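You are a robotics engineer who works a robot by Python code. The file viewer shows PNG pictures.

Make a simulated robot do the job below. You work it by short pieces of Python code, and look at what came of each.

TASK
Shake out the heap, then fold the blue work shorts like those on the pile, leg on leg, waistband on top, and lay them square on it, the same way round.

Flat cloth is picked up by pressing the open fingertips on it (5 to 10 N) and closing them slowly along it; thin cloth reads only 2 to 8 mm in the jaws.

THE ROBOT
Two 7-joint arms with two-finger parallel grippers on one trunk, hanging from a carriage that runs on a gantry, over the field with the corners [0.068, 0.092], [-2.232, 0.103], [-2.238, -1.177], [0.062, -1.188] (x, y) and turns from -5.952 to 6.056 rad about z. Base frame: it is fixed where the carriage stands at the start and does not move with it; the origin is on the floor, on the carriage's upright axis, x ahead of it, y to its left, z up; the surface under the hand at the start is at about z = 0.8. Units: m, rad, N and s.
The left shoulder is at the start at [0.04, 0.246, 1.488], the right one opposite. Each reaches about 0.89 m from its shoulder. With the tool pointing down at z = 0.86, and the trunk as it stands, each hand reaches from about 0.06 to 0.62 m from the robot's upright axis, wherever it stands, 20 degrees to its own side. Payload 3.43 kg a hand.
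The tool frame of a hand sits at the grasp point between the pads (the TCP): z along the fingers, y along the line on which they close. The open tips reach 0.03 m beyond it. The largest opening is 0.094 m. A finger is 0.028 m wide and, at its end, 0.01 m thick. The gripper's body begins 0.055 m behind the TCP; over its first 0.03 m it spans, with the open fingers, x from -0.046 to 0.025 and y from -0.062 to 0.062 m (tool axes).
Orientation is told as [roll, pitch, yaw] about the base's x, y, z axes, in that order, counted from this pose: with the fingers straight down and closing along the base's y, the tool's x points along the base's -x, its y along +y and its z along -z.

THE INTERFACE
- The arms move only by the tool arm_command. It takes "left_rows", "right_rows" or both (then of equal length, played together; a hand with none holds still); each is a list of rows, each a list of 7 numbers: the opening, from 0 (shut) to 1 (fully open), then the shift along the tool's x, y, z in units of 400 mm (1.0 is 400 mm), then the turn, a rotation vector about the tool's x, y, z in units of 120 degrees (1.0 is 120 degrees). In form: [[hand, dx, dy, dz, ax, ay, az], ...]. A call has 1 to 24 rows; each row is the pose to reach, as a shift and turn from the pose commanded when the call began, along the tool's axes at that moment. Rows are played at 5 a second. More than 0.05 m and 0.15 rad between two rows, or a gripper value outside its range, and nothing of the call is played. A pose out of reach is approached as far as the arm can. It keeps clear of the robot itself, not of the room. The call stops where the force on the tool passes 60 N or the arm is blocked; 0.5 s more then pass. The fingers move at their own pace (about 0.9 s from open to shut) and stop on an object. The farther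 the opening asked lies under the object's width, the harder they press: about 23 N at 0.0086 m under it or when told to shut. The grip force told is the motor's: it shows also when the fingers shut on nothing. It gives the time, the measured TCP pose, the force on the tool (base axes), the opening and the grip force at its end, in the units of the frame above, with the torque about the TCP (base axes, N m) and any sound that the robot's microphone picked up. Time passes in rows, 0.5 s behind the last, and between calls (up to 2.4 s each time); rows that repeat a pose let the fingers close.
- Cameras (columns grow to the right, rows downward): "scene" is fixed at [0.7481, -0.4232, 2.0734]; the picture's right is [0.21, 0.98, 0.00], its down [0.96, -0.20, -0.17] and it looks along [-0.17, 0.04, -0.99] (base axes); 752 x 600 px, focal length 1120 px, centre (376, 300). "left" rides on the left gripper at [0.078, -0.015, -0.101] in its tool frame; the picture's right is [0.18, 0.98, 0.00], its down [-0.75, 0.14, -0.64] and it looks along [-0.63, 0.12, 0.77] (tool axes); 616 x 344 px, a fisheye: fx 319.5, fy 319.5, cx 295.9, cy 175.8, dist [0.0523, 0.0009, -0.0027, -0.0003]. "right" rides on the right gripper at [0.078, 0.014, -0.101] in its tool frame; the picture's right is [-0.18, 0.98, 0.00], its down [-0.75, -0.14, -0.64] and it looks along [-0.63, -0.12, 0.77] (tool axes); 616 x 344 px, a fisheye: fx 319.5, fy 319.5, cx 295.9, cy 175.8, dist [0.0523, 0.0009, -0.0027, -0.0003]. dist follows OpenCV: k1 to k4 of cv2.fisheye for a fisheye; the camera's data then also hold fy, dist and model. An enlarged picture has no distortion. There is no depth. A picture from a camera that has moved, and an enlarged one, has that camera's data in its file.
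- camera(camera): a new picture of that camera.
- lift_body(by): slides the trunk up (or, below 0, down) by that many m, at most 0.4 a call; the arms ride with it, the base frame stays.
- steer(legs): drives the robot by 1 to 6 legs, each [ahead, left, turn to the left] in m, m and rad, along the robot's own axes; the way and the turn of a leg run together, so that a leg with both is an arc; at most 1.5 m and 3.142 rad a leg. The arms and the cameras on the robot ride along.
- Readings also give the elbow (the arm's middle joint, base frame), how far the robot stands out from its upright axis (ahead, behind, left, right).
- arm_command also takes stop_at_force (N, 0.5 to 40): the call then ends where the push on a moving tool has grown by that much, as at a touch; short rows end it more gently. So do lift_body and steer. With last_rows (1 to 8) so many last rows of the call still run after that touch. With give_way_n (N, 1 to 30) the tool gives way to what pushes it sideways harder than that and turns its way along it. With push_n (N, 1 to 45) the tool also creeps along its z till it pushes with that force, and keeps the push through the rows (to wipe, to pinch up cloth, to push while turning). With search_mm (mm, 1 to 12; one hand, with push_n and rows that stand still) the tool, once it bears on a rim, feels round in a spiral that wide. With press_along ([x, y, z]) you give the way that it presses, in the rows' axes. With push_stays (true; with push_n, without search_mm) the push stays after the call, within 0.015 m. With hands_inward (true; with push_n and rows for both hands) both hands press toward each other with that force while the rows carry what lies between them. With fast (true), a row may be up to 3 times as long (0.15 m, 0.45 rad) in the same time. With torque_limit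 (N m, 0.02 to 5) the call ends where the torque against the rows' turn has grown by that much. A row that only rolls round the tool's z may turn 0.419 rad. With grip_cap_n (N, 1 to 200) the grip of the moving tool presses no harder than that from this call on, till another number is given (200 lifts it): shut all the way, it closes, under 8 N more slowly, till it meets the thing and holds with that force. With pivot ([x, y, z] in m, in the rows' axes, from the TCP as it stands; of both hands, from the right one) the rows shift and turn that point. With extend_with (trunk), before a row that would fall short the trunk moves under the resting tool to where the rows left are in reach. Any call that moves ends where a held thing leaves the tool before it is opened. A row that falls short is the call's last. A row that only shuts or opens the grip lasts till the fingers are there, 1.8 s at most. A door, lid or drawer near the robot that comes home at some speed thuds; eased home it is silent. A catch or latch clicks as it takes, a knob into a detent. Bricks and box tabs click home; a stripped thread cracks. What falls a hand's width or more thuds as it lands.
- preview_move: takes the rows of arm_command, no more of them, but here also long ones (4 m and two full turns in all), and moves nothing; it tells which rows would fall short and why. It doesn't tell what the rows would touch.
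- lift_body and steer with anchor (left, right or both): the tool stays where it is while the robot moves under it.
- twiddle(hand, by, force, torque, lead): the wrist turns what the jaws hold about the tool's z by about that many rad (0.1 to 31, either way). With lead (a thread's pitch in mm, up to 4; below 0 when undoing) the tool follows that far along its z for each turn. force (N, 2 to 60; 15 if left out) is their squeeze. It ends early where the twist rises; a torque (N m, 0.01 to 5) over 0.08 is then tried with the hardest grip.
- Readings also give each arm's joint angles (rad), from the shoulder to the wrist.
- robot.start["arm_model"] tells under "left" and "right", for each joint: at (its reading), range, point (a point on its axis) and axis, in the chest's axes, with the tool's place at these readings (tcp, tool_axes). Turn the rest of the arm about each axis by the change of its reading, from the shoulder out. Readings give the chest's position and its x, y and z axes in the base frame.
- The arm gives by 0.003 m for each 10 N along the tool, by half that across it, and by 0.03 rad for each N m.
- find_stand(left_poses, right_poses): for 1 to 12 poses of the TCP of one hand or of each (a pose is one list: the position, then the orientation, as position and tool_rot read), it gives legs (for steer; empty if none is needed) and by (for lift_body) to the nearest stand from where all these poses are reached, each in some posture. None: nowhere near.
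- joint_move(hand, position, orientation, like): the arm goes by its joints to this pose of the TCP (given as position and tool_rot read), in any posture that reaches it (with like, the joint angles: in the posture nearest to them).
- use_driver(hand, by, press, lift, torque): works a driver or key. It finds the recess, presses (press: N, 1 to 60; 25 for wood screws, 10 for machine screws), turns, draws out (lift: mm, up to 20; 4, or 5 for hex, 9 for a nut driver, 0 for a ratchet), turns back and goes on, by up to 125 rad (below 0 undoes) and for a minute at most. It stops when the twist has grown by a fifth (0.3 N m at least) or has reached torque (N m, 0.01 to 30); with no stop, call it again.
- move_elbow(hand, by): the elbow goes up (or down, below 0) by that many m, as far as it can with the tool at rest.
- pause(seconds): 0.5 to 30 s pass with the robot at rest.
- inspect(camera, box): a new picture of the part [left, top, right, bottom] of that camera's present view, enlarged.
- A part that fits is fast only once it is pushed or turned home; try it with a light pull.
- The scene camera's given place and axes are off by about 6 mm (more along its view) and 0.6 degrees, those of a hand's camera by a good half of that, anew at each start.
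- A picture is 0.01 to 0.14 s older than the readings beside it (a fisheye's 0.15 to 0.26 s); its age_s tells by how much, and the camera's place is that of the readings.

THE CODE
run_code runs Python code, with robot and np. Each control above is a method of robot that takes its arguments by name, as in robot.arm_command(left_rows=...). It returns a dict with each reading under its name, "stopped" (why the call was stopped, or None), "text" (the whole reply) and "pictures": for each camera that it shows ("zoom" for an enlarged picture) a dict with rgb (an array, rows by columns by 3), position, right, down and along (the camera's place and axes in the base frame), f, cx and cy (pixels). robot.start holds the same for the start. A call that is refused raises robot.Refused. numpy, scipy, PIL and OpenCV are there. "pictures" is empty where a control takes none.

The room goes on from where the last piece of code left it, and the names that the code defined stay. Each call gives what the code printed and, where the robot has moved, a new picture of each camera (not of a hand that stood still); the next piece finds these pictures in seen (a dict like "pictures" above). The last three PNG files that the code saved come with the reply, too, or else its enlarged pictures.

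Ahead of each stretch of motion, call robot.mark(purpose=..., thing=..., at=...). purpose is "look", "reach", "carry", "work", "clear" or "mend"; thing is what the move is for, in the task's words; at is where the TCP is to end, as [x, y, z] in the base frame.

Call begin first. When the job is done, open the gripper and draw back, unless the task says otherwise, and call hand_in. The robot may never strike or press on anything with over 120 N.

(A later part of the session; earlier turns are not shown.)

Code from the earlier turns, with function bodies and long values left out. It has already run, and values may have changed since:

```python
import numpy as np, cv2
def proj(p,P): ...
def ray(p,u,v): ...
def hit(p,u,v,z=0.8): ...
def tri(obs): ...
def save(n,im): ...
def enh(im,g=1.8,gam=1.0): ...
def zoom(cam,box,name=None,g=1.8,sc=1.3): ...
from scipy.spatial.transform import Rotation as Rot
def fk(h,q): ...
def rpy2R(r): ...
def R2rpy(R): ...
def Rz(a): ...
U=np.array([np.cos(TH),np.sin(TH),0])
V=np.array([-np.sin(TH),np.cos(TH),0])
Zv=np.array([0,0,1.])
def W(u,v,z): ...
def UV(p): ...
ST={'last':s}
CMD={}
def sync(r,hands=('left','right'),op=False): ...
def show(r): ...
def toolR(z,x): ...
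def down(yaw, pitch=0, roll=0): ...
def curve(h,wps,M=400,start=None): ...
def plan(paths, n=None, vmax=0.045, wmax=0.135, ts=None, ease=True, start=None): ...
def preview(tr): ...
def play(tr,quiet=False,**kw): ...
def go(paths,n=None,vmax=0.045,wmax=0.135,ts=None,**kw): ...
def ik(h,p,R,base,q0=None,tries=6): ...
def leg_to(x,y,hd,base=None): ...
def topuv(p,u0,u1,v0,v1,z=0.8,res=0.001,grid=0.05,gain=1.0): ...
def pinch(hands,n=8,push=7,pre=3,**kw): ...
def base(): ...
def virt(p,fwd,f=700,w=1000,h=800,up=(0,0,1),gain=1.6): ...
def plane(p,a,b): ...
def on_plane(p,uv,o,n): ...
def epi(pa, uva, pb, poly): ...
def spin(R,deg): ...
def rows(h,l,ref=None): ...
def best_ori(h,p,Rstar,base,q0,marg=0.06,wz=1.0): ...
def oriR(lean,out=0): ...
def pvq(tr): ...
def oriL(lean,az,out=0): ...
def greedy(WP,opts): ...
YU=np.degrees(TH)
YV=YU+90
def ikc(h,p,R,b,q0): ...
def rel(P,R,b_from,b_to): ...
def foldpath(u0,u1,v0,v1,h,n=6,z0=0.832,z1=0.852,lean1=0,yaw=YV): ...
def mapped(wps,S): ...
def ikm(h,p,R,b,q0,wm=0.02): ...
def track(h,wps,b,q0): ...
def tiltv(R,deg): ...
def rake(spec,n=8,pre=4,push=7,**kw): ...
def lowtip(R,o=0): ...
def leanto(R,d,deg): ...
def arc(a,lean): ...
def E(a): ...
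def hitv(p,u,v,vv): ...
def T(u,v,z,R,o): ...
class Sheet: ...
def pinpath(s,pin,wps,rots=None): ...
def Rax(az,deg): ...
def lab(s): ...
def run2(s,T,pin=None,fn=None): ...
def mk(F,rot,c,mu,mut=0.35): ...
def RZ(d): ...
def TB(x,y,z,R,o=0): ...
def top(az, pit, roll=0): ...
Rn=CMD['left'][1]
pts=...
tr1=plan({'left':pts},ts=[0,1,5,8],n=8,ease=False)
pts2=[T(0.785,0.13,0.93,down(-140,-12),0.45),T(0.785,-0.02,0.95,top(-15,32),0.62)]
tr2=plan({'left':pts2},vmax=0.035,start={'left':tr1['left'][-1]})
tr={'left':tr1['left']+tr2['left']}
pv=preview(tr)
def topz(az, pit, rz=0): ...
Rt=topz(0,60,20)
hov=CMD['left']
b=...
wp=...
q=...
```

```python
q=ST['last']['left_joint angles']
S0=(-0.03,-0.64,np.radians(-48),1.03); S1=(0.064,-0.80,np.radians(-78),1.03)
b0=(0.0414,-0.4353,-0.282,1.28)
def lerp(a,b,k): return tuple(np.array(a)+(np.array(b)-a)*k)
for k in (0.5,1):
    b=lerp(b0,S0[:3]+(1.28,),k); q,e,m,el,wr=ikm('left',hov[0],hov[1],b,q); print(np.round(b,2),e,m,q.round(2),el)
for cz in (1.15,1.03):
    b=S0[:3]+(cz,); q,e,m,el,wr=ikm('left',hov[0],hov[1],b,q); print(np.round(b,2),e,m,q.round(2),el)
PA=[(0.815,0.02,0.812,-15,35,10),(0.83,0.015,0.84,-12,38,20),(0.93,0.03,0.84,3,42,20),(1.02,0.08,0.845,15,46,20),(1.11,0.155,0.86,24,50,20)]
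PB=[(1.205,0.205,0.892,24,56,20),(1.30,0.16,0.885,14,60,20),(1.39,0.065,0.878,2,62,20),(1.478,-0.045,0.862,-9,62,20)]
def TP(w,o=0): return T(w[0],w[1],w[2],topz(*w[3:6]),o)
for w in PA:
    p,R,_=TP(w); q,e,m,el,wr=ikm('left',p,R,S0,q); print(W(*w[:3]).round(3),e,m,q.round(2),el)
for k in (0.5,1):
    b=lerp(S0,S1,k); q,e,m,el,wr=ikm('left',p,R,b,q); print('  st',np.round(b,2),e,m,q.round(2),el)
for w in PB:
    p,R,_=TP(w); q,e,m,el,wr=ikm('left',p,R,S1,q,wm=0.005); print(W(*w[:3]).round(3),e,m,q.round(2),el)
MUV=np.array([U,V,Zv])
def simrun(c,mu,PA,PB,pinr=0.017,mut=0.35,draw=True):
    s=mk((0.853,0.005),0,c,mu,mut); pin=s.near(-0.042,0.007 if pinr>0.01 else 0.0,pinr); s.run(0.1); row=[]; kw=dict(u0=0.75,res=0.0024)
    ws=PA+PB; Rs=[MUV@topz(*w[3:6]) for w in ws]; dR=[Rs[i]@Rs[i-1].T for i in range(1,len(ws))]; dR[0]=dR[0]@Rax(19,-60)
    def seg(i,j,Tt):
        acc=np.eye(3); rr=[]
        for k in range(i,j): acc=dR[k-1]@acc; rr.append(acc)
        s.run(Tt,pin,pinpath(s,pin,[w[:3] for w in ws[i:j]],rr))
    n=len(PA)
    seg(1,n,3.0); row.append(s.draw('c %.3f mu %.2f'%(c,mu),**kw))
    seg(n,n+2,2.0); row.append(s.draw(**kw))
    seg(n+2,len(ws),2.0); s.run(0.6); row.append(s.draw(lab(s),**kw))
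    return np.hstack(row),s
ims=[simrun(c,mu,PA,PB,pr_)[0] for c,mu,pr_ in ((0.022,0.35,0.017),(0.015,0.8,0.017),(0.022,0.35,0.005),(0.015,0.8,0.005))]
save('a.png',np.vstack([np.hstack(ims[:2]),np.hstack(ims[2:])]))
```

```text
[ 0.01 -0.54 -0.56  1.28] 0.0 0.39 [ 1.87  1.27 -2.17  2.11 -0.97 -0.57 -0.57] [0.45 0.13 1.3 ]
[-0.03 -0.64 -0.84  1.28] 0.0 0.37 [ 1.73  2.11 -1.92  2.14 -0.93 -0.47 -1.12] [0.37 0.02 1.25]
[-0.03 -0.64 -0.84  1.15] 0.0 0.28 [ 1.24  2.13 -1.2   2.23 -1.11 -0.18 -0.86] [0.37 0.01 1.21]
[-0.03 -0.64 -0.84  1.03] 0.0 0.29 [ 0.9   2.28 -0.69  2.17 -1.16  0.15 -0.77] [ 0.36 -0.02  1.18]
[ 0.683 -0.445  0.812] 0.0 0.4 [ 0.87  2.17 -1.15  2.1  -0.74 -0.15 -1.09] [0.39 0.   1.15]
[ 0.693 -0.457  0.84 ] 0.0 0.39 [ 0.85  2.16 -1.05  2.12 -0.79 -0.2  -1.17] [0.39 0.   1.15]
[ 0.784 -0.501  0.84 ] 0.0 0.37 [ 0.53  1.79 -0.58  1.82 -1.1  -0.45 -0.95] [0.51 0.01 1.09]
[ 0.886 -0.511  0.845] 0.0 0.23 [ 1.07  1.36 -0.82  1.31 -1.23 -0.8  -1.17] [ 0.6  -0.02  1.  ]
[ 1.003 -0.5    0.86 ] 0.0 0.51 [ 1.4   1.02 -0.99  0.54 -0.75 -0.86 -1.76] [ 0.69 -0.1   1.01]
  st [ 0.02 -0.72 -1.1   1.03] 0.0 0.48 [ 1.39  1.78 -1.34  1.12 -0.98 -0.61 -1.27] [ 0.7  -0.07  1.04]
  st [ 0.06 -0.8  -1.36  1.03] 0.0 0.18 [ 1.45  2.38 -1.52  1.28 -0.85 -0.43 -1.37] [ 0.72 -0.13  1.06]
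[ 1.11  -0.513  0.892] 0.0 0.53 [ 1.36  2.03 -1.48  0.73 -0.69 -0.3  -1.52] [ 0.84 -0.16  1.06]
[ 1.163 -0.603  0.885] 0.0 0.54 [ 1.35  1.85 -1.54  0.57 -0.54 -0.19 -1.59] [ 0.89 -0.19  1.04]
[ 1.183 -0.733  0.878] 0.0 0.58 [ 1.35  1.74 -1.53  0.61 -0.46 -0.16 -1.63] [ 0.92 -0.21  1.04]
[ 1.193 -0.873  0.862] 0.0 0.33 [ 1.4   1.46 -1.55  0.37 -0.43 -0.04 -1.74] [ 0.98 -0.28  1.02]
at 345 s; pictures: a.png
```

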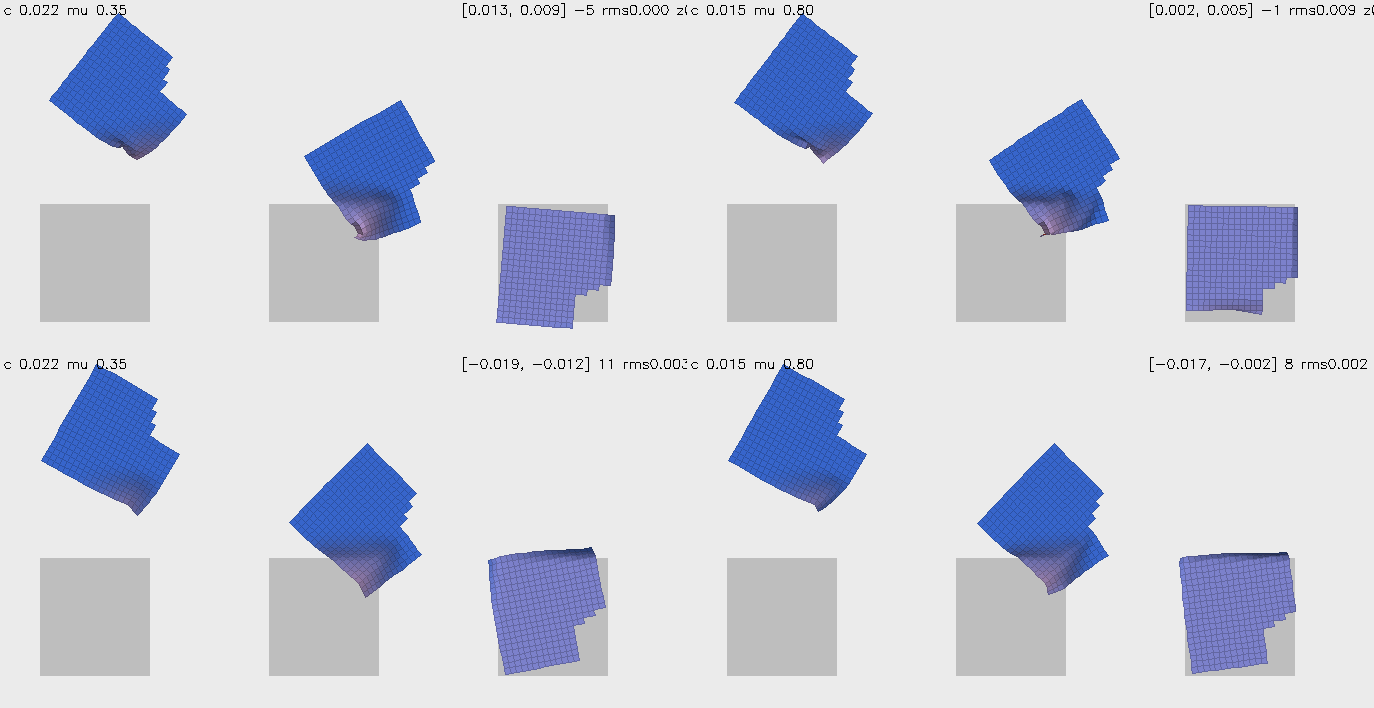

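```python
robot.mark(purpose='reach',thing='folded blue work shorts',at=CMD['left'][0].tolist())
r=robot.steer(legs=[leg_to(*S0[:3])],anchor='left'); ST['last']=r; sync(r); show(r)
print([x for x in r['text'].split('\n') if ':' not in x[:32]])
if not r['stopped']:
    r=robot.lift_body(by=1.04-r['chest position'][2],anchor='both'); ST['last']=r; sync(r); show(r)
    print([x for x in r['text'].split('\n') if ':' not in x[:32]])
```

```text
t 350.7 stopped: None | base [-0.0297, -0.6397, -0.837] chest z 1.2819
  left [0.6212, -0.4524, 0.9717] uv [ 0.7682 -0.0217] rpy [0.005, 0.56, 2.887] F [-0.3, -1.7, -0.4] w 0.0578 gf 0.0 q [2.185, 2.253, -2.1, 2.117, -1.185, -0.576, -1.25] el [0.29, -0.205, 1.158]
  right [0.0273, -1.2258, 0.9997] uv [ 0.7159 -0.9954] rpy [0.0, -0.958, 0.553] F [-0.7, -0.3, 0.8] w 0.0667 gf 0.1 q [1.754, 1.337, -2.152, 1.665, -0.564, 0.806, 0.764] el [-0.353, -1.128, 1.284]
[]
t 354.9 stopped: None | base [-0.0297, -0.6397, -0.837] chest z 1.0405
  left [0.621, -0.4512, 0.9723] uv [ 0.7673 -0.0208] rpy [0.003, 0.56, 2.885] F [-3.6, -0.4, -0.8] w 0.0578 gf 0.1 q [1.279, 2.07, -0.833, 2.161, -1.468, 0.014, -0.826] el [0.324, -0.2, 1.101]
  right [0.0273, -1.2253, 1.0002] uv [ 0.7156 -0.995 ] rpy [0.0, -0.958, 0.552] F [-0.4, 0.7, 0.2] w 0.0667 gf 0.0 q [2.213, 1.358, -1.925, 1.696, -1.136, 0.944, 0.88] el [-0.367, -1.115, 1.092]
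[]
at 355 s; pictures: scene, right
```

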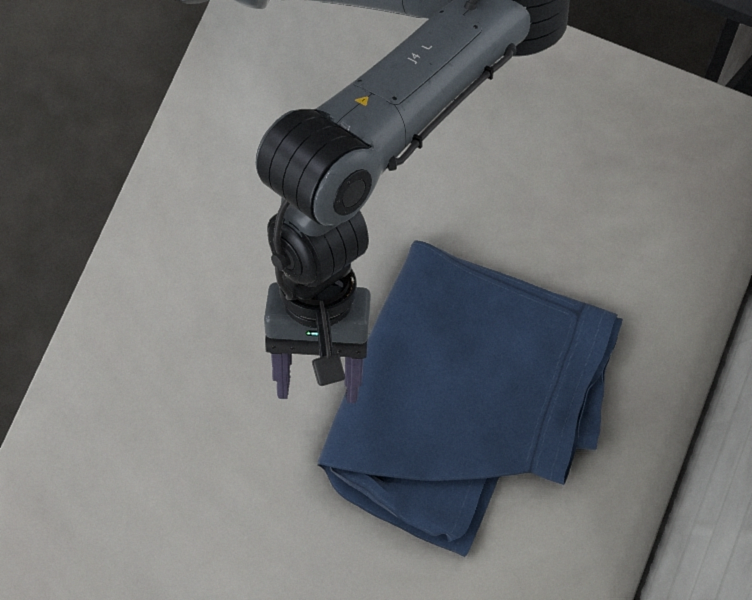

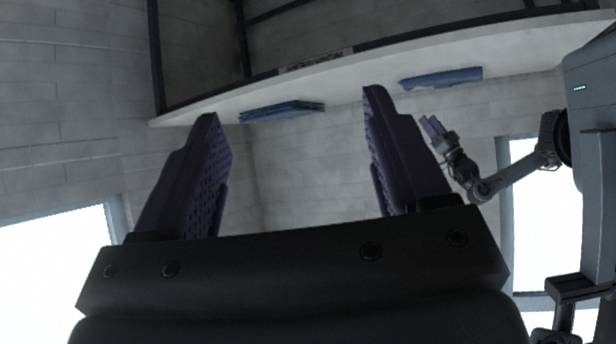

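```python
CMD['left']=(CMD['left'][0]+[0,0,0.003],CMD['left'][1],0.62)
qr=ST['last']['right_joint angles']; S0=(-0.0297,-0.6397,-0.837,1.04); S1=(0.064,-0.80,np.radians(-78),1.04)
for P in [(0.38,-1.08,1.22),(0.34,-1.06,1.28),(0.40,-1.05,1.25)]:
    R=down(38,44); q,e,m,el,_=ikm('right',P,R,S0,qr); q2,e2,m2,el2,_=ikm('right',P,R,S1,q); print(P,e,m,q.round(2),'|',e2,m2,q2.round(2))
RP=topz(-15,35,10)
def corners(p,R,o):
    w=o*0.094/2; out={}
    for nm,s_ in (('outer(-v)',1),('inner(+v)',-1)):
        pts=[p+R@np.array([x,s_*y,0.03]) for x in (-0.014,0.014) for y in (w,w+0.01)]
        out[nm]=[UV(a).round(4) for a in (pts[0],pts[1])]
    return out
p=W(0.808,0.012,0.845); print(corners(p,RP,0.62))
```

```text
(0.38, -1.08, 1.22) 0.0 0.52 [ 2.35  0.12 -2.02  0.78 -0.86  1.28  1.42] | 0.0 0.31 [ 2.4  -0.09 -1.58  1.16 -0.62  1.11  1.75]
(0.34, -1.06, 1.28) 0.0 0.49 [ 2.48  0.15 -2.05  0.82 -0.89  1.38  1.46] | 0.0 0.37 [ 2.48 -0.03 -1.49  1.14 -0.77  1.2   1.71]
(0.4, -1.05, 1.25) 0.0 0.41 [ 2.38  0.01 -2.07  0.67 -0.75  1.37  1.56] | 0.0 0.25 [ 2.48 -0.16 -1.62  1.08 -0.44  1.18  1.93]
{'outer(-v)': [array([ 0.8184, -0.0122,  0.8096]), array([ 0.8204, -0.0219,  0.8086])], 'inner(+v)': [array([0.8071, 0.0447, 0.8154]), array([0.8052, 0.0545, 0.8164])]}
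at 355 s; pictures: none, as the robot has not moved
```

```python
RP=leanto(topz(-15,35,10),V,6)
pP=W(0.812,0.008,0.853); print(corners(pP,RP,0.60))
Rv=down(38,44); Pv=np.array([0.36,-1.07,1.26])
pl_=[(W(0.80,0.0,0.90),RP,0.6),(pP,RP,0.6)]
pr_=[(np.array([0.25,-1.15,1.17]),down(35,48),0.9),(Pv,Rv,1.0)]
tr=plan({'left':pl_,'right':pr_},vmax=0.045,ts=[0,7,11.5])
pv=preview(tr)
if 'every row' in pv['text']:
    robot.mark(purpose='reach',thing='cross fold of the blue work shorts',at=pP.tolist())
    r=play(tr)
    pl=zoom('left',[180,0,440,220],'a.png',g=2.0,sc=1.2)
    Sz=zoom('scene',[170,130,660,590]); save('b.png',topuv(Sz,0.65,0.95,-0.1,0.2,z=0.815,res=0.0004,gain=1.9))
```

```text
{'outer(-v)': [array([ 0.8222, -0.0114,  0.8155]), array([ 0.8242, -0.021 ,  0.8135])], 'inner(+v)': [array([0.8113, 0.0427, 0.8268]), array([0.8094, 0.0523, 0.8288])]}
13 rows; every row is in reach
t 358.0 stopped: None | base [-0.0297, -0.6397, -0.837] chest z 1.04
  left [0.6746, -0.4533, 0.8496] uv [0.8127 0.0078] rpy [-0.246, 0.609, 2.602] F [-2.2, 0.2, 0.8] w 0.0578 gf 0.1 q [0.988, 2.07, -1.141, 2.122, -0.913, -0.311, -1.094] el [0.341, -0.215, 1.126]
  right [0.3598, -1.0696, 1.2598] uv [ 0.9018 -0.6785] rpy [0.002, -0.771, 0.66] F [-0.4, 0.5, -0.2] w 0.0917 gf 0.0 q [2.412, 0.086, -2.047, 0.709, -0.983, 1.379, 1.342] el [-0.026, -1.01, 1.284]
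at 358 s; pictures: scene, right, left, a.png, b.png
```

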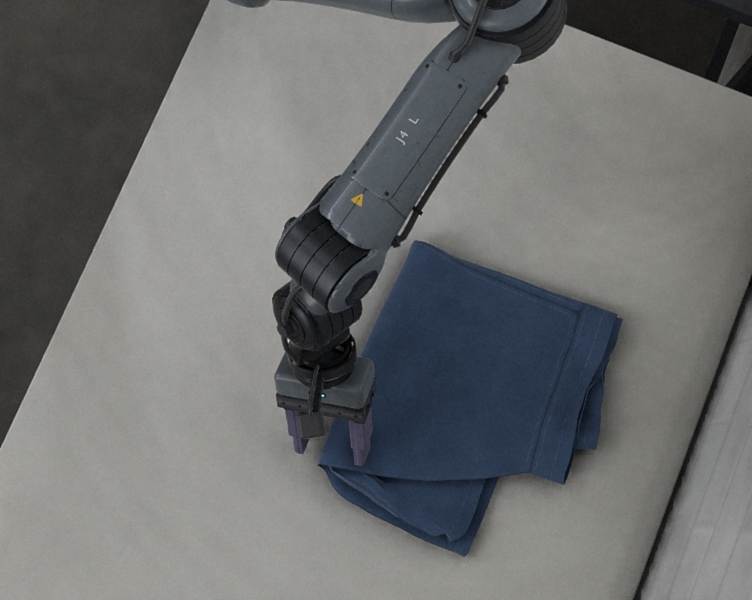

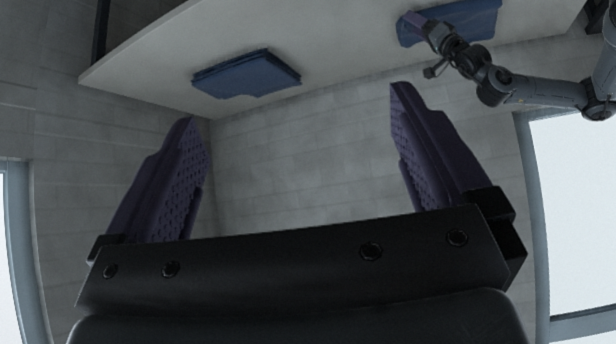

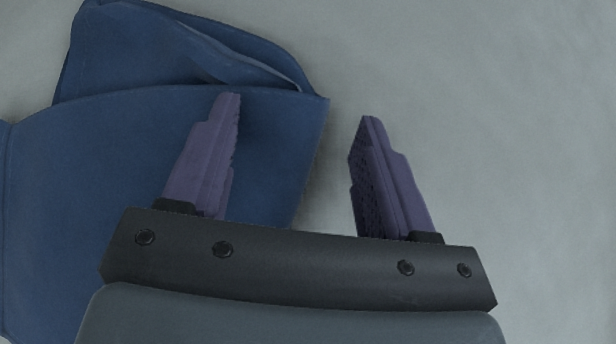

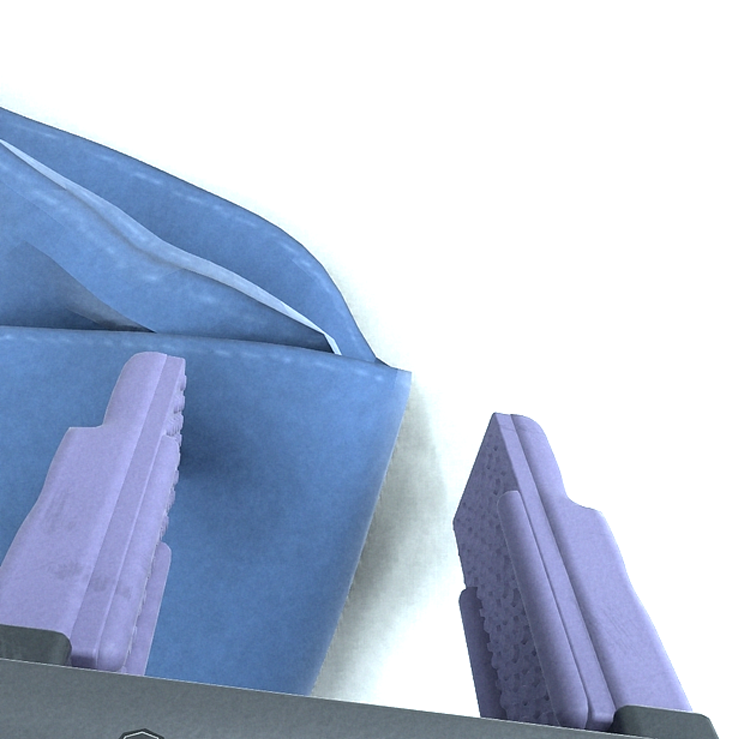

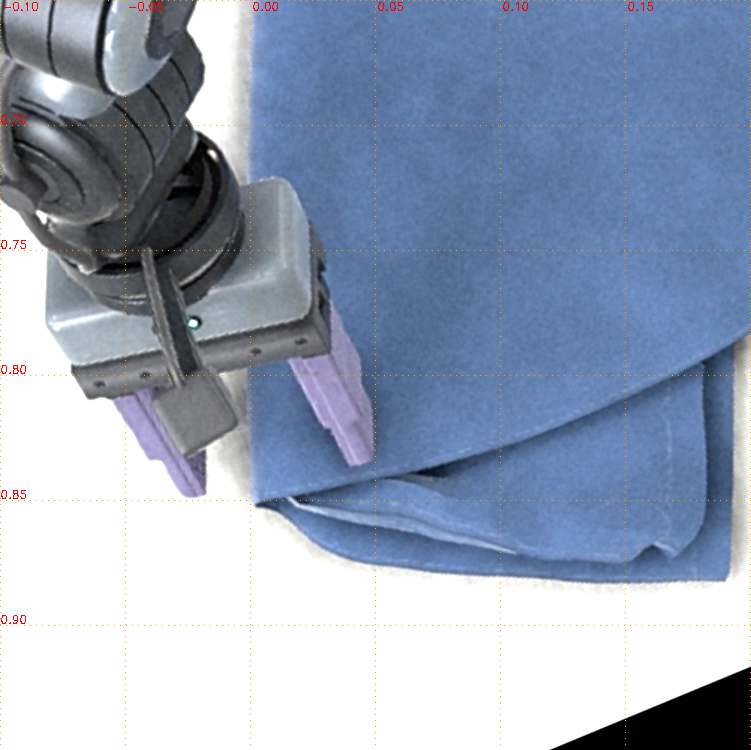

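```python
for px in [(411,372),(385,470),(345,600),(315,690)]:
    print(px,[UV(hit(pl,px[0]/1.2,px[1]/1.2,z)).round(4) for z in (0.812,0.822)])
print(corners(np.array(ST['last']['left_position']),rpy2R(ST['last']['left_tool_rot']),0.0578/0.094))
pr=zoom('right',[170,20,330,130],'a.png',g=2.0,sc=1.3)
save('b.png',topuv(pr,1.1,1.62,-0.15,0.33,z=0.84,res=0.0007,gain=2.0))
PILE0=pr
```

```text
(411, 372) [array([0.8484, 0.0056, 0.812 ]), array([0.8465, 0.0051, 0.822 ])]
(385, 470) [array([0.8276, 0.0035, 0.812 ]), array([0.8271, 0.0032, 0.822 ])]
(345, 600) [array([0.7991, 0.0018, 0.812 ]), array([0.8002, 0.0016, 0.822 ])]
(315, 690) [array([0.7787, 0.0011, 0.812 ]), array([0.7811, 0.0009, 0.822 ])]
{'outer(-v)': [array([ 0.8232, -0.0123,  0.812 ]), array([ 0.8252, -0.0219,  0.81  ])], 'inner(+v)': [array([0.8117, 0.0432, 0.8235]), array([0.8097, 0.0527, 0.8255])]}
at 358 s; pictures: a.png, b.png
```

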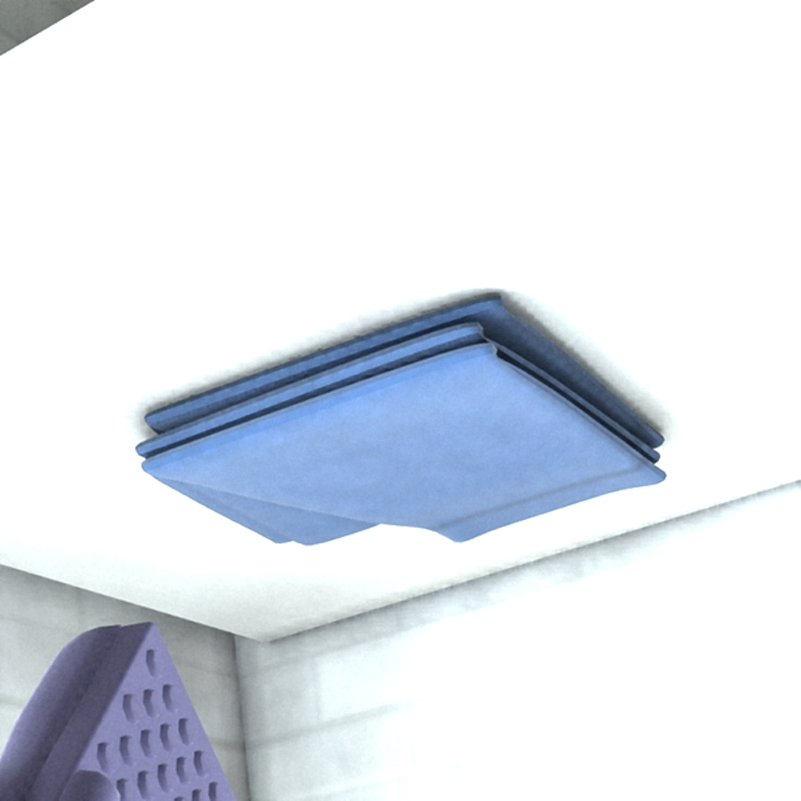

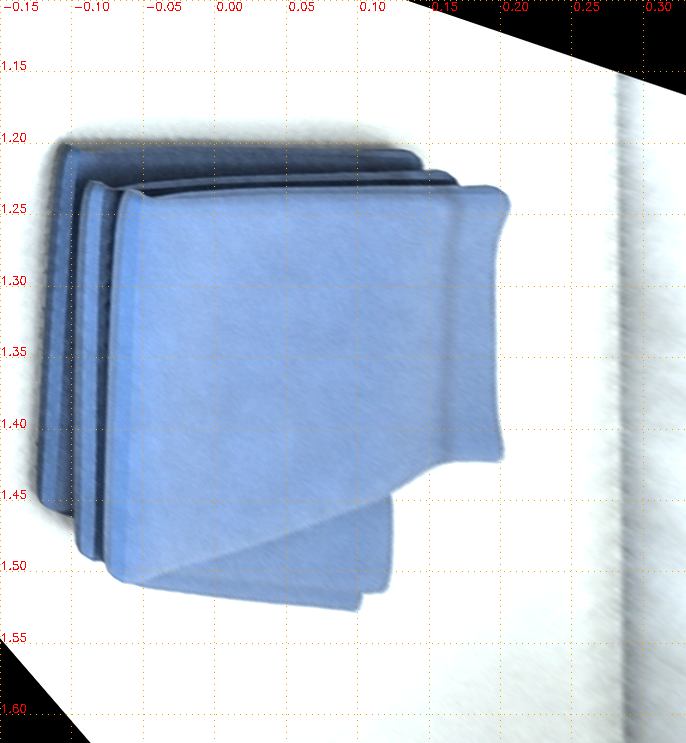

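```python
p0,R0_,o0=CMD['left']
Ci=p0+R0_@np.array([-0.014,-0.0289,0.03]); Ci[2]=0.8175
ax=np.cross(-R0_[:,1]*[1,1,0],Zv); ax/=np.linalg.norm(ax)
def rk(k,w):
    R=Rot.from_rotvec(ax*np.radians(10*k)).as_matrix()@R0_
    return (Ci-R@np.array([-0.014,-max(w,0.013)/2,0.03]),R,w/0.094)
l=[rk(0,0.0565)]*4+[rk(min(1,(i+1)/9),0.0565*(1-(i+1)/11)) for i in range(11)]+[rk(1,0)]*3
for a in (l[0],l[8],l[12]):
    print(corners(a[0],a[1],max(a[2],0.014/0.094)), 'body low',min((a[0]+a[1]@[x,y,-0.055])[2] for x in (-0.046,0.025) for y in (-0.062,0.062)).round(3))
tr={'left':l}; pv=preview(tr)
if 'every row' in pv['text']:
    robot.mark(purpose='reach',thing='cross fold of the blue work shorts',at=l[-1][0].tolist())
    r=play(tr,push_n=6,press_along=(R0_.T@np.array([0,0,-1.])).tolist())
    print(r['text'][:400])
    print(corners(np.array(r['left_position']),rpy2R(r['left_tool_rot']),r['left_grip_width']/0.094))
    pl=zoom('left',[180,0,440,220],'a.png',g=2.0,sc=1.2)
```

```text
{'outer(-v)': [array([ 0.8221, -0.0109,  0.8061]), array([ 0.8241, -0.0205,  0.8041])], 'inner(+v)': [array([0.8112, 0.0434, 0.8175]), array([0.8092, 0.053 , 0.8195])]} body low 0.849
{'outer(-v)': [array([0.817 , 0.0145, 0.8084]), array([0.8189, 0.0052, 0.8055])], 'inner(+v)': [array([0.8112, 0.0434, 0.8175]), array([0.8093, 0.0527, 0.8204])]} body low 0.843
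{'outer(-v)': [array([0.8136, 0.0311, 0.8125]), array([0.8155, 0.022 , 0.8088])], 'inner(+v)': [array([0.8111, 0.0438, 0.8177]), array([0.8092, 0.053 , 0.8214])]} body low 0.839
18 rows; every row is in reach
NOTE None ['left'] ["left joints allow a turn about the tool's z of: [1.92, -4.189]"]
t 361.7 stopped: None | base [-0.0297, -0.6397, -0.837] chest z 1.04
  left [0.6811, -0.4373, 0.8373] uv [0.809  0.0247] rpy [-0.456, 0.578, 2.482] F [-4.7, -0.8, 5.6] w 0.0117 gf 23.3 q [0.923, 2.042, -1.145, 2.131, -0.925, -0.483, -1.147] el [0.3519, -0.222, 1.128]
  right [0.3599, -1.0699, 1.2596] uv [ 0.902  -0.6787] rpy [0.002, -0.773, 0.66] F [-0.4, 0.5, 0.3] w 0.0917 gf 0.1 q [2.412, 0.089, -2.046, 0.71, -0.983, 1.377, 1.34] el [-0.027, -1.01, 1.284]
t: 361.7
left_position: [0.6811, -0.4373, 0.8373]
left_tool_rot: [-0.456, 0.578, 2.482]
left_contact_force: [-4.7, -0.8, 5.6]
left_mean force: [-5.23, -0.84, 5.57]
left_ft_torque: [0.1, -0.3, 0.02]
left_grip_width: 0.0117
left_grip_force: 23.3
left_joint angles: [0.923, 2.042, -1.145, 2.131, -0.925, -0.483, -1.147]
left_elbow: [0.3519, -0.222, 1.128]
right_position: [0.3599, -1.0699, 1.2596]
right
{'outer(-v)': [array([0.8139, 0.0324, 0.8049]), array([0.8158, 0.0233, 0.8012])], 'inner(+v)': [array([0.8117, 0.043 , 0.8092]), array([0.8098, 0.0521, 0.8129])]}
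at 362 s; pictures: scene, left, a.png
```

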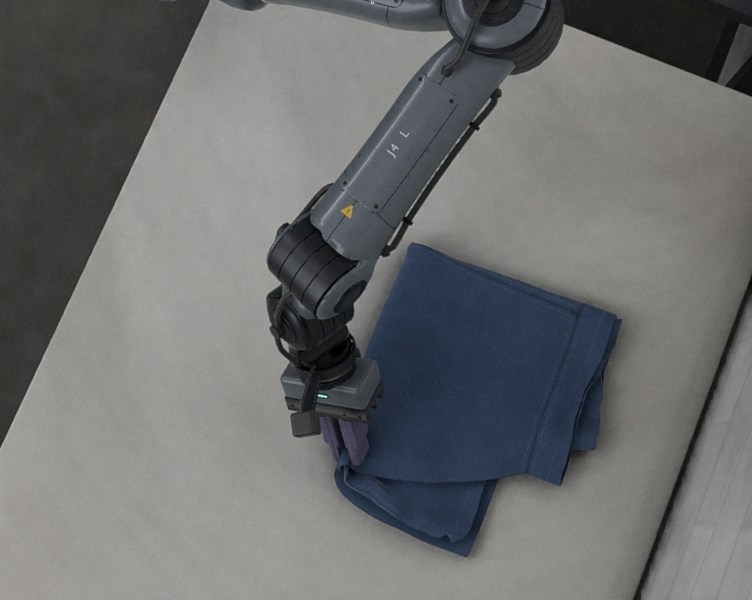

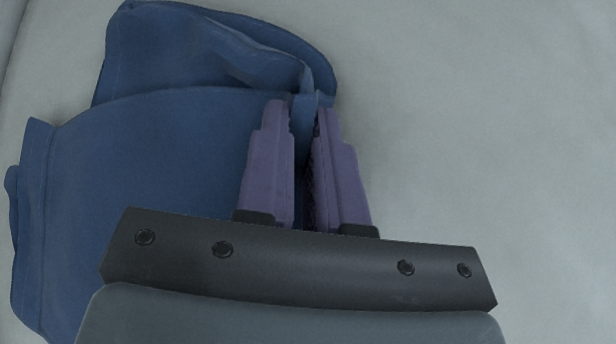

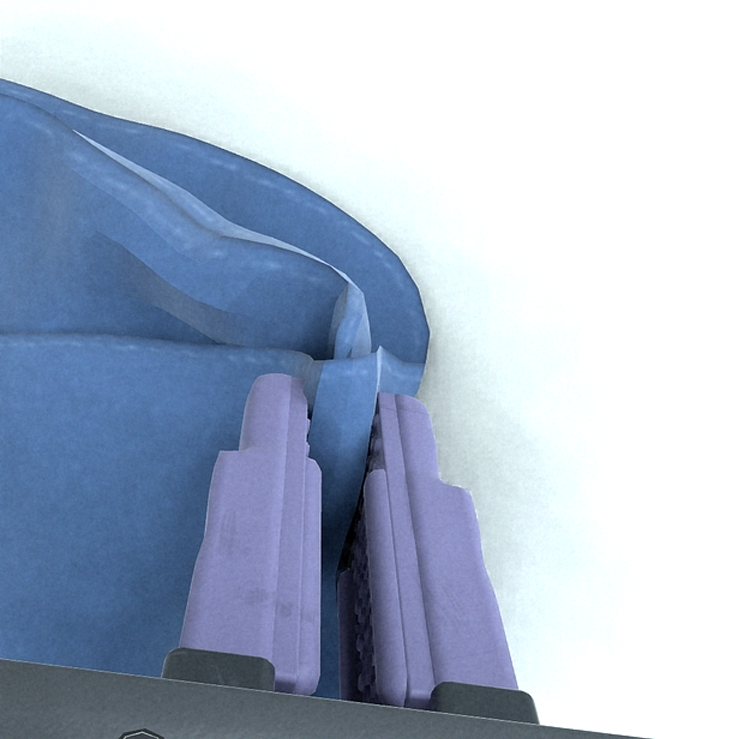

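```python
def decomp(R):
    z=R[:,2]; az=np.degrees(np.arctan2(z[1],z[0])); pit=np.degrees(np.arccos(-z[2])); M=top(az,pit).T@R
    return round(az,1),round(pit,1),round(np.degrees(np.arctan2(M[1,0],M[0,0])),1)
Rg=CMD['left'][1]; print(decomp(Rg), UV(CMD['left'][0]+0.03*Rg[:,2]))
def jaw(R):
    y=-R[:,1]; return round(np.degrees(np.arctan2(y[1],y[0]))-YV,1), round(np.degrees(np.arcsin(y[2])),1)
print('jaw normal az rel V, tilt',jaw(Rg))
for w in [(5,44,30),(15,46,28),(24,50,26),(28,54,26),(14,60,26),(2,62,26),(-5,62,28),(-5,62,35)]: print(w,jaw(topz(*w)))
```

```text
(np.float64(4.1), np.float64(41.2), np.float64(34.0)) [0.8245 0.037  0.8147]
jaw normal az rel V, tilt (np.float64(11.7), np.float64(21.6))
(5, 44, 30) (np.float64(16.9), np.float64(20.3))
(15, 46, 28) (np.float64(29.2), np.float64(19.7))
(24, 50, 26) (np.float64(41.0), np.float64(19.6))
(28, 54, 26) (np.float64(46.5), np.float64(20.8))
(14, 60, 26) (np.float64(34.7), np.float64(22.3))
(2, 62, 26) (np.float64(23.6), np.float64(22.8))
(-5, 62, 28) (np.float64(15.4), np.float64(24.5))
(-5, 62, 35) (np.float64(11.3), np.float64(30.4))
at 362 s; pictures: none, as the robot has not moved
```

```python
P1=[(0.830,0.026,0.838,4,42,34),(0.88,0.025,0.84,11,44,33),(0.945,0.05,0.84,20,46,32)]
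tr=plan({'left':[TP(w) for w in P1]},vmax=0.014)
pv=preview(tr)
if 'every row' in pv['text']:
    robot.mark(purpose='carry',thing='folded blue work shorts',at=TP(P1[-1])[0].tolist())
    r=play(tr)
    Sz=zoom('scene',[170,200,660,600]); save('b.png',topuv(Sz,0.55,1.05,-0.2,0.35,z=0.815,res=0.0007,gain=1.9))
    pr=zoom('right',[320,0,520,110],'c.png',g=2.0,sc=1.3)
```

```text
14 rows; every row is in reach
t 364.8 stopped: None | base [-0.0297, -0.6397, -0.837] chest z 1.04
  left [0.7871, -0.5004, 0.8578] uv [0.9321 0.0326] rpy [-0.494, 0.654, 2.756] F [-4.9, -0.1, -2.6] w 0.011 gf 21.0 q [0.899, 1.501, -0.77, 1.651, -1.438, -0.794, -0.93] el [0.464, -0.314, 1.029]
  right [0.3596, -1.0697, 1.2595] uv [ 0.9016 -0.6787] rpy [0.002, -0.773, 0.66] F [-0.6, 0.6, 0.2] w 0.0917 gf 0.0 q [2.412, 0.087, -2.046, 0.71, -0.983, 1.377, 1.34] el [-0.027, -1.01, 1.284]
at 365 s; pictures: scene, left, b.png, c.png
```

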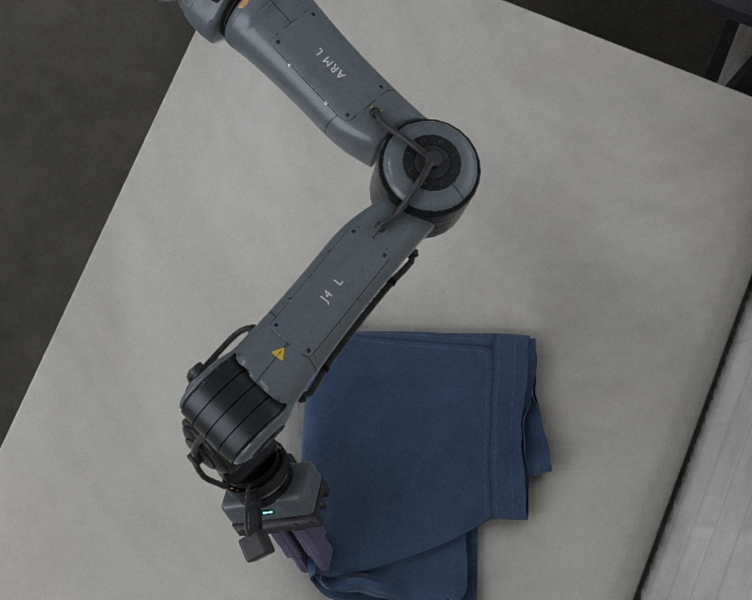

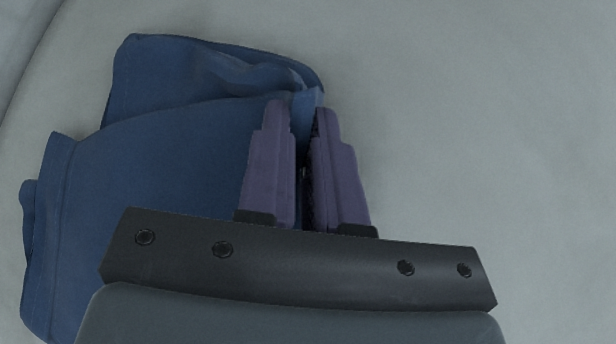

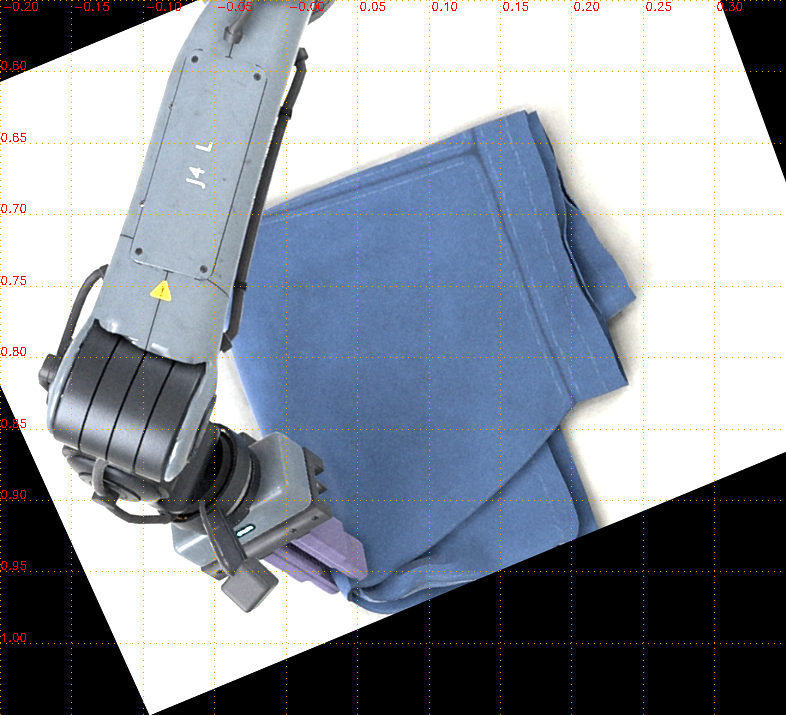

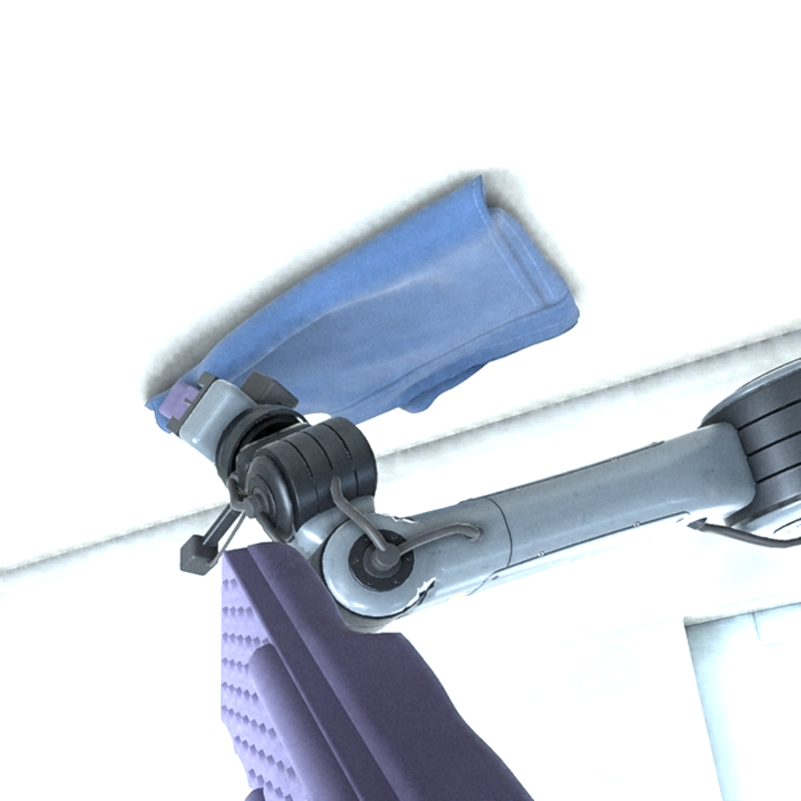

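```python
P2=[(1.02,0.098,0.843,26,48,32),(1.10,0.152,0.856,27,52,31)]
tr=plan({'left':[TP(w) for w in P2]},vmax=0.016)
pv=preview(tr)
if 'every row' in pv['text']:
    robot.mark(purpose='carry',thing='folded blue work shorts',at=TP(P2[-1])[0].tolist())
    r=play(tr); print(jaw(CMD['left'][1]))
    Sz=zoom('scene',[250,300,700,600]); save('b.png',topuv(Sz,0.65,1.05,-0.15,0.38,z=0.815,res=0.0007,gain=1.9))
    pr=zoom('right',[250,0,450,120],'c.png',g=1.7,sc=1.3)
    pl=robot.camera(camera='left')['pictures']['left']; save('a.png',topuv(pl,0.8,1.35,-0.1,0.42,z=0.815,res=0.0007,gain=1.7))
```

```text
13 rows; every row is in reach
t 367.7 stopped: None | base [-0.0297, -0.6397, -0.837] chest z 1.04
  left [0.9714, -0.5088, 0.871] uv [1.0889 0.1299] rpy [-0.583, 0.738, 2.838] F [-5.9, 1.3, -1.8] w 0.0109 gf 21.6 q [1.283, 1.054, -0.923, 0.682, -0.745, -0.953, -1.854] el [0.516, -0.452, 1.004]
  right [0.3595, -1.0698, 1.2595] uv [ 0.9016 -0.6788] rpy [0.002, -0.773, 0.66] F [-0.2, 0.4, -0.1] w 0.0917 gf 0.1 q [2.412, 0.087, -2.046, 0.71, -0.983, 1.377, 1.34] el [-0.027, -1.01, 1.284]
(np.float64(41.1), np.float64(23.9))
at 368 s; pictures: scene, left, b.png, c.png, a.png
```

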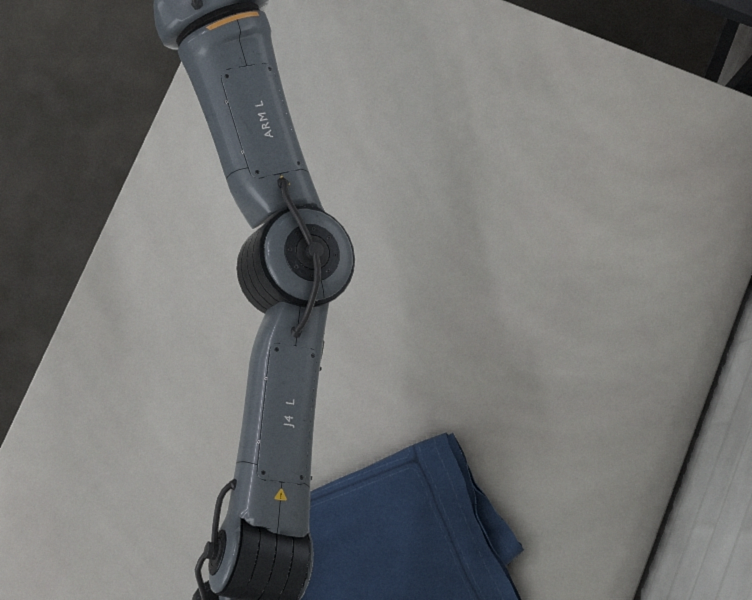

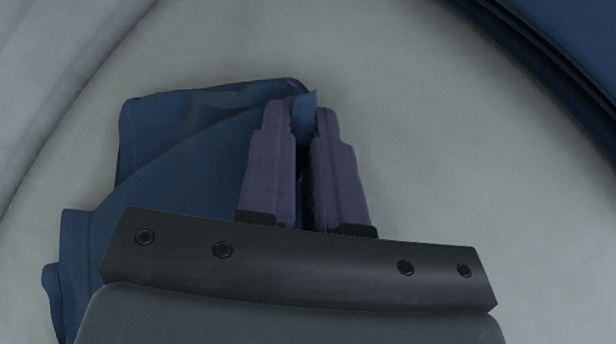

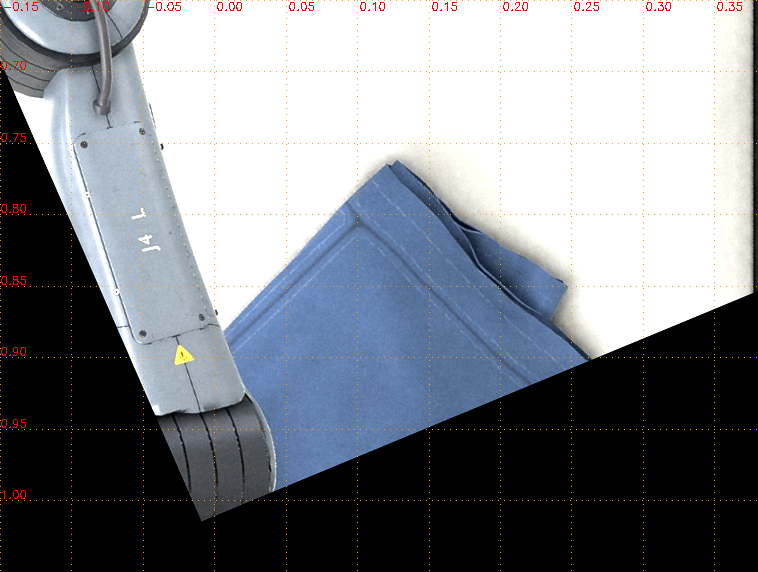

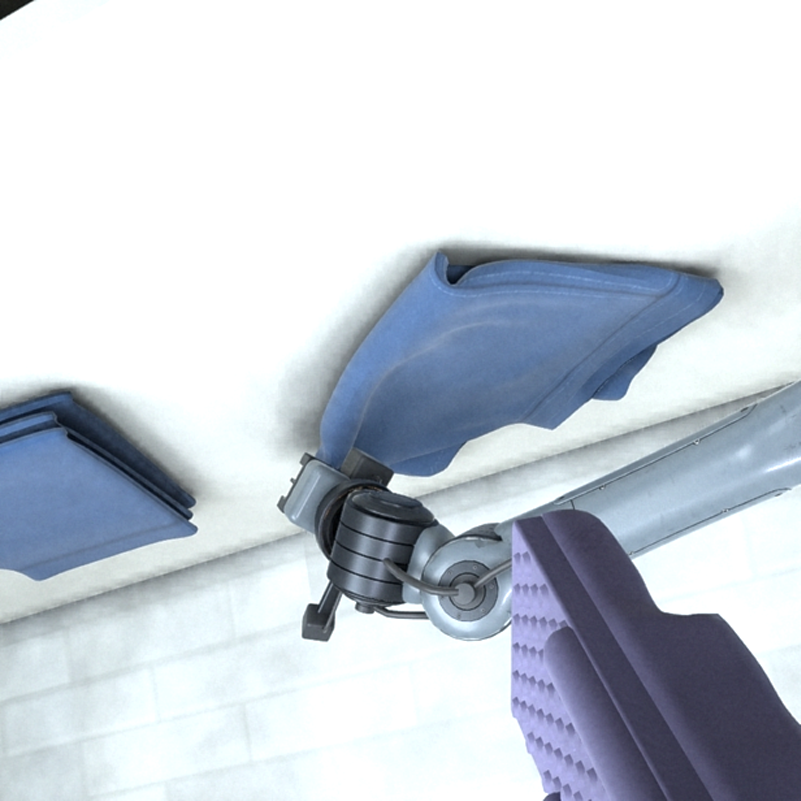

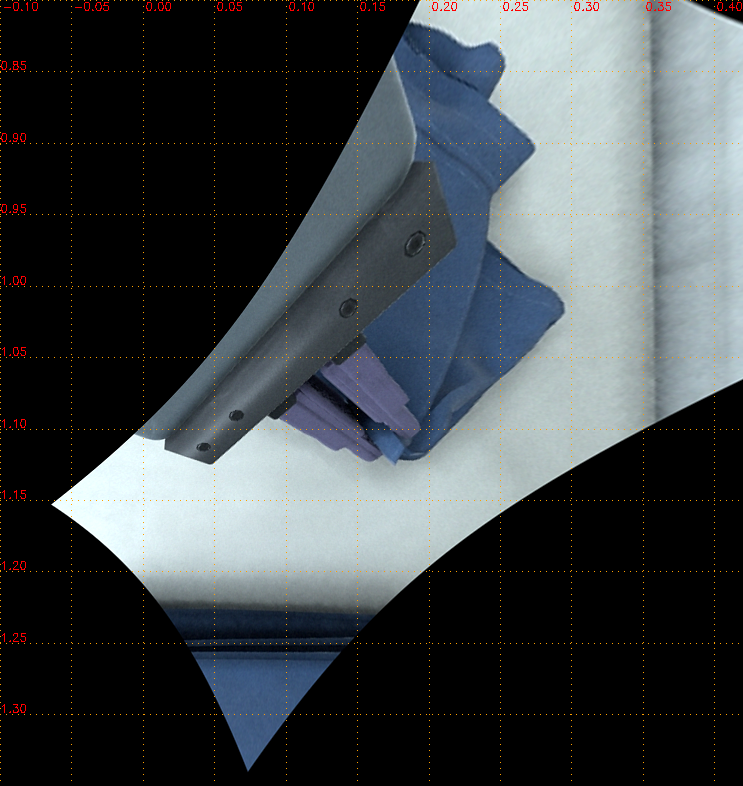

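```python
import copy
def start_state(c,mu,pinr,a=-0.028,b=0.014):
    s=mk((0.853,0.005),0,c,mu); pin=s.near(a,b,pinr); s.run(0.1)
    ws=[(0.8245,0.037,0.815,4.1,41.2,34)]+P1+P2; Rs=[MUV@topz(*w[3:6]) for w in ws]
    rr=[R@Rs[0].T@Rax(12,-60) for R in Rs[1:]]
    s.run(4.0,pin,pinpath(s,pin,[w[:3] for w in ws[1:]],rr)); s.run(0.3,pin,pinpath(s,pin,[ws[-1][:3]])); return s,pin
ST0={}
for key in [(0.022,0.35,0.005),(0.022,0.35,0.015),(0.016,0.35,0.015)]:
    s,pin=start_state(*key); ST0[key]=(s,pin); print(key,len(pin),lab(s),'C',s.x[s.idx[0,-1]].round(3),'H',s.x[s.idx[-1,13]].round(3),'N',s.x[s.idx[0,0]].round(3))
def cont(key,mu,PB,draw=False):
    s,pin=copy.deepcopy(ST0[key]); s.mu_p=mu; R0=MUV@topz(*P2[-1][3:6]); rr=[MUV@topz(*w[3:6])@R0.T for w in PB]
    s.run(4.0,pin,pinpath(s,pin,[w[:3] for w in PB],rr)); s.run(0.6); return s
paths={'a':[(1.205,0.195,0.892,27,56,30),(1.30,0.16,0.885,16,60,30),(1.39,0.065,0.878,4,62,32),(1.478,-0.04,0.865,-5,62,35)],
 'b':[(1.22,0.225,0.892,27,56,30),(1.305,0.205,0.885,16,60,30),(1.395,0.085,0.878,0,62,32),(1.478,-0.04,0.865,-5,62,35)],
 'c':[(1.20,0.235,0.892,27,56,30),(1.285,0.24,0.885,16,60,30),(1.395,0.085,0.878,0,62,32),(1.478,-0.04,0.865,-5,62,35)]}
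ims=[]
for nm,PB in paths.items():
    row=[]
    for key in list(ST0)[::2]:
        for mu in (0.35,0.8):
            s=cont(key,mu,PB); print(nm,key,mu,lab(s)); row.append(s.draw(nm,u0=1.1,res=0.0022))
    ims.append(np.hstack(row))
save('a.png',np.vstack(ims))
```

```text
(0.022, 0.35, 0.005) 1 [-0.408, 0.068] 50 rms0.003 z0.859 C [0.757 0.119 0.808] H [1.003 0.279 0.808] N [ 0.963 -0.05   0.808]
(0.022, 0.35, 0.015) 5 [-0.404, 0.078] 47 rms0.005 z0.877 C [0.763 0.141 0.808] H [1.018 0.287 0.808] N [ 0.958 -0.04   0.808]
(0.016, 0.35, 0.015) 5 [-0.404, 0.076] 48 rms0.005 z0.877 C [0.763 0.137 0.808] H [1.016 0.285 0.808] N [ 0.96  -0.042  0.808]
a (0.022, 0.35, 0.005) 0.35 [-0.021, -0.008] 4 rms0.001 z0.848
a (0.022, 0.35, 0.005) 0.8 [-0.021, -0.0] 2 rms0.001 z0.849
a (0.016, 0.35, 0.015) 0.35 [0.002, 0.011] -7 rms0.001 z0.848
a (0.016, 0.35, 0.015) 0.8 [-0.002, 0.013] -6 rms0.001 z0.848
b (0.022, 0.35, 0.005) 0.35 [-0.005, 0.011] -5 rms0.001 z0.849
b (0.022, 0.35, 0.005) 0.8 [-0.008, 0.016] -6 rms0.001 z0.849
b (0.016, 0.35, 0.015) 0.35 [0.018, 0.027] -16 rms0.003 z0.848
b (0.016, 0.35, 0.015) 0.8 [0.013, 0.027] -15 rms0.003 z0.848
c (0.022, 0.35, 0.005) 0.35 [-0.002, 0.014] -7 rms0.001 z0.849
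c (0.022, 0.35, 0.005) 0.8 [-0.002, 0.021] -8 rms0.002 z0.849
c (0.016, 0.35, 0.015) 0.35 [0.021, 0.029] -18 rms0.004 z0.848
c (0.016, 0.35, 0.015) 0.8 [0.018, 0.032] -17 rms0.004 z0.848
at 368 s; pictures: a.png
```

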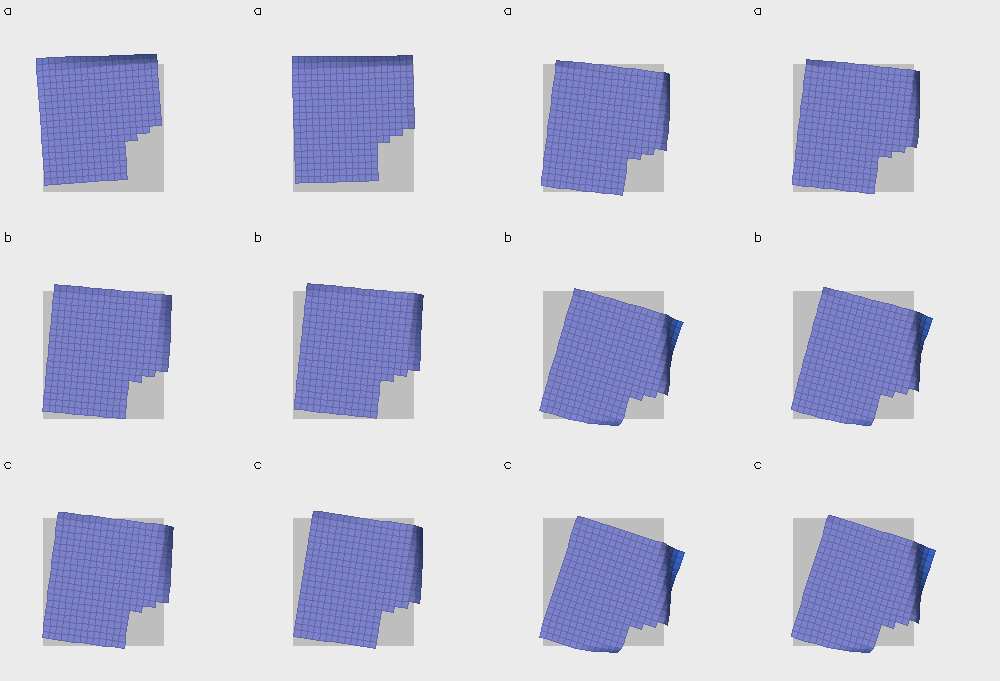

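```python
robot.mark(purpose='carry',thing='folded blue work shorts',at=CMD['left'][0].tolist())
keep=CMD['left']
r=robot.steer(legs=[leg_to(0.0645,-0.80,np.radians(-79))],anchor='both'); ST['last']=r; sync(r); show(r)
print(r['text'][:120]); print([x for x in r['text'].split('\n') if ':' not in x[:32]])
```

```text
t 373.4 stopped: None | base [0.063, -0.8035, -1.372] chest z 1.04
  left [0.9697, -0.5001, 0.8717] uv [1.0825 0.1362] rpy [-0.578, 0.738, 2.848] F [-1.4, -0.3, 0.1] w 0.0109 gf 21.8 q [0.99, 2.375, -1.74, 1.388, -0.56, -0.264, -1.093] el [0.527, -0.553, 1.158]
  right [0.3635, -1.0687, 1.2602] uv [ 0.9043 -0.6756] rpy [0.002, -0.768, 0.668] F [0.6, 0.0, 0.9] w 0.0917 gf 0.1 q [2.421, -0.152, -1.408, 0.977, -1.054, 1.15, 1.436] el [-0.045, -1.083, 1.291]
t: 373.4
left_position: [0.9697, -0.5001, 0.8717]
left_tool_rot: [-0.578, 0.738, 2.848]
left_contact_force: [-1.4, -0.3,
[]
at 373 s; pictures: scene, right, left
```

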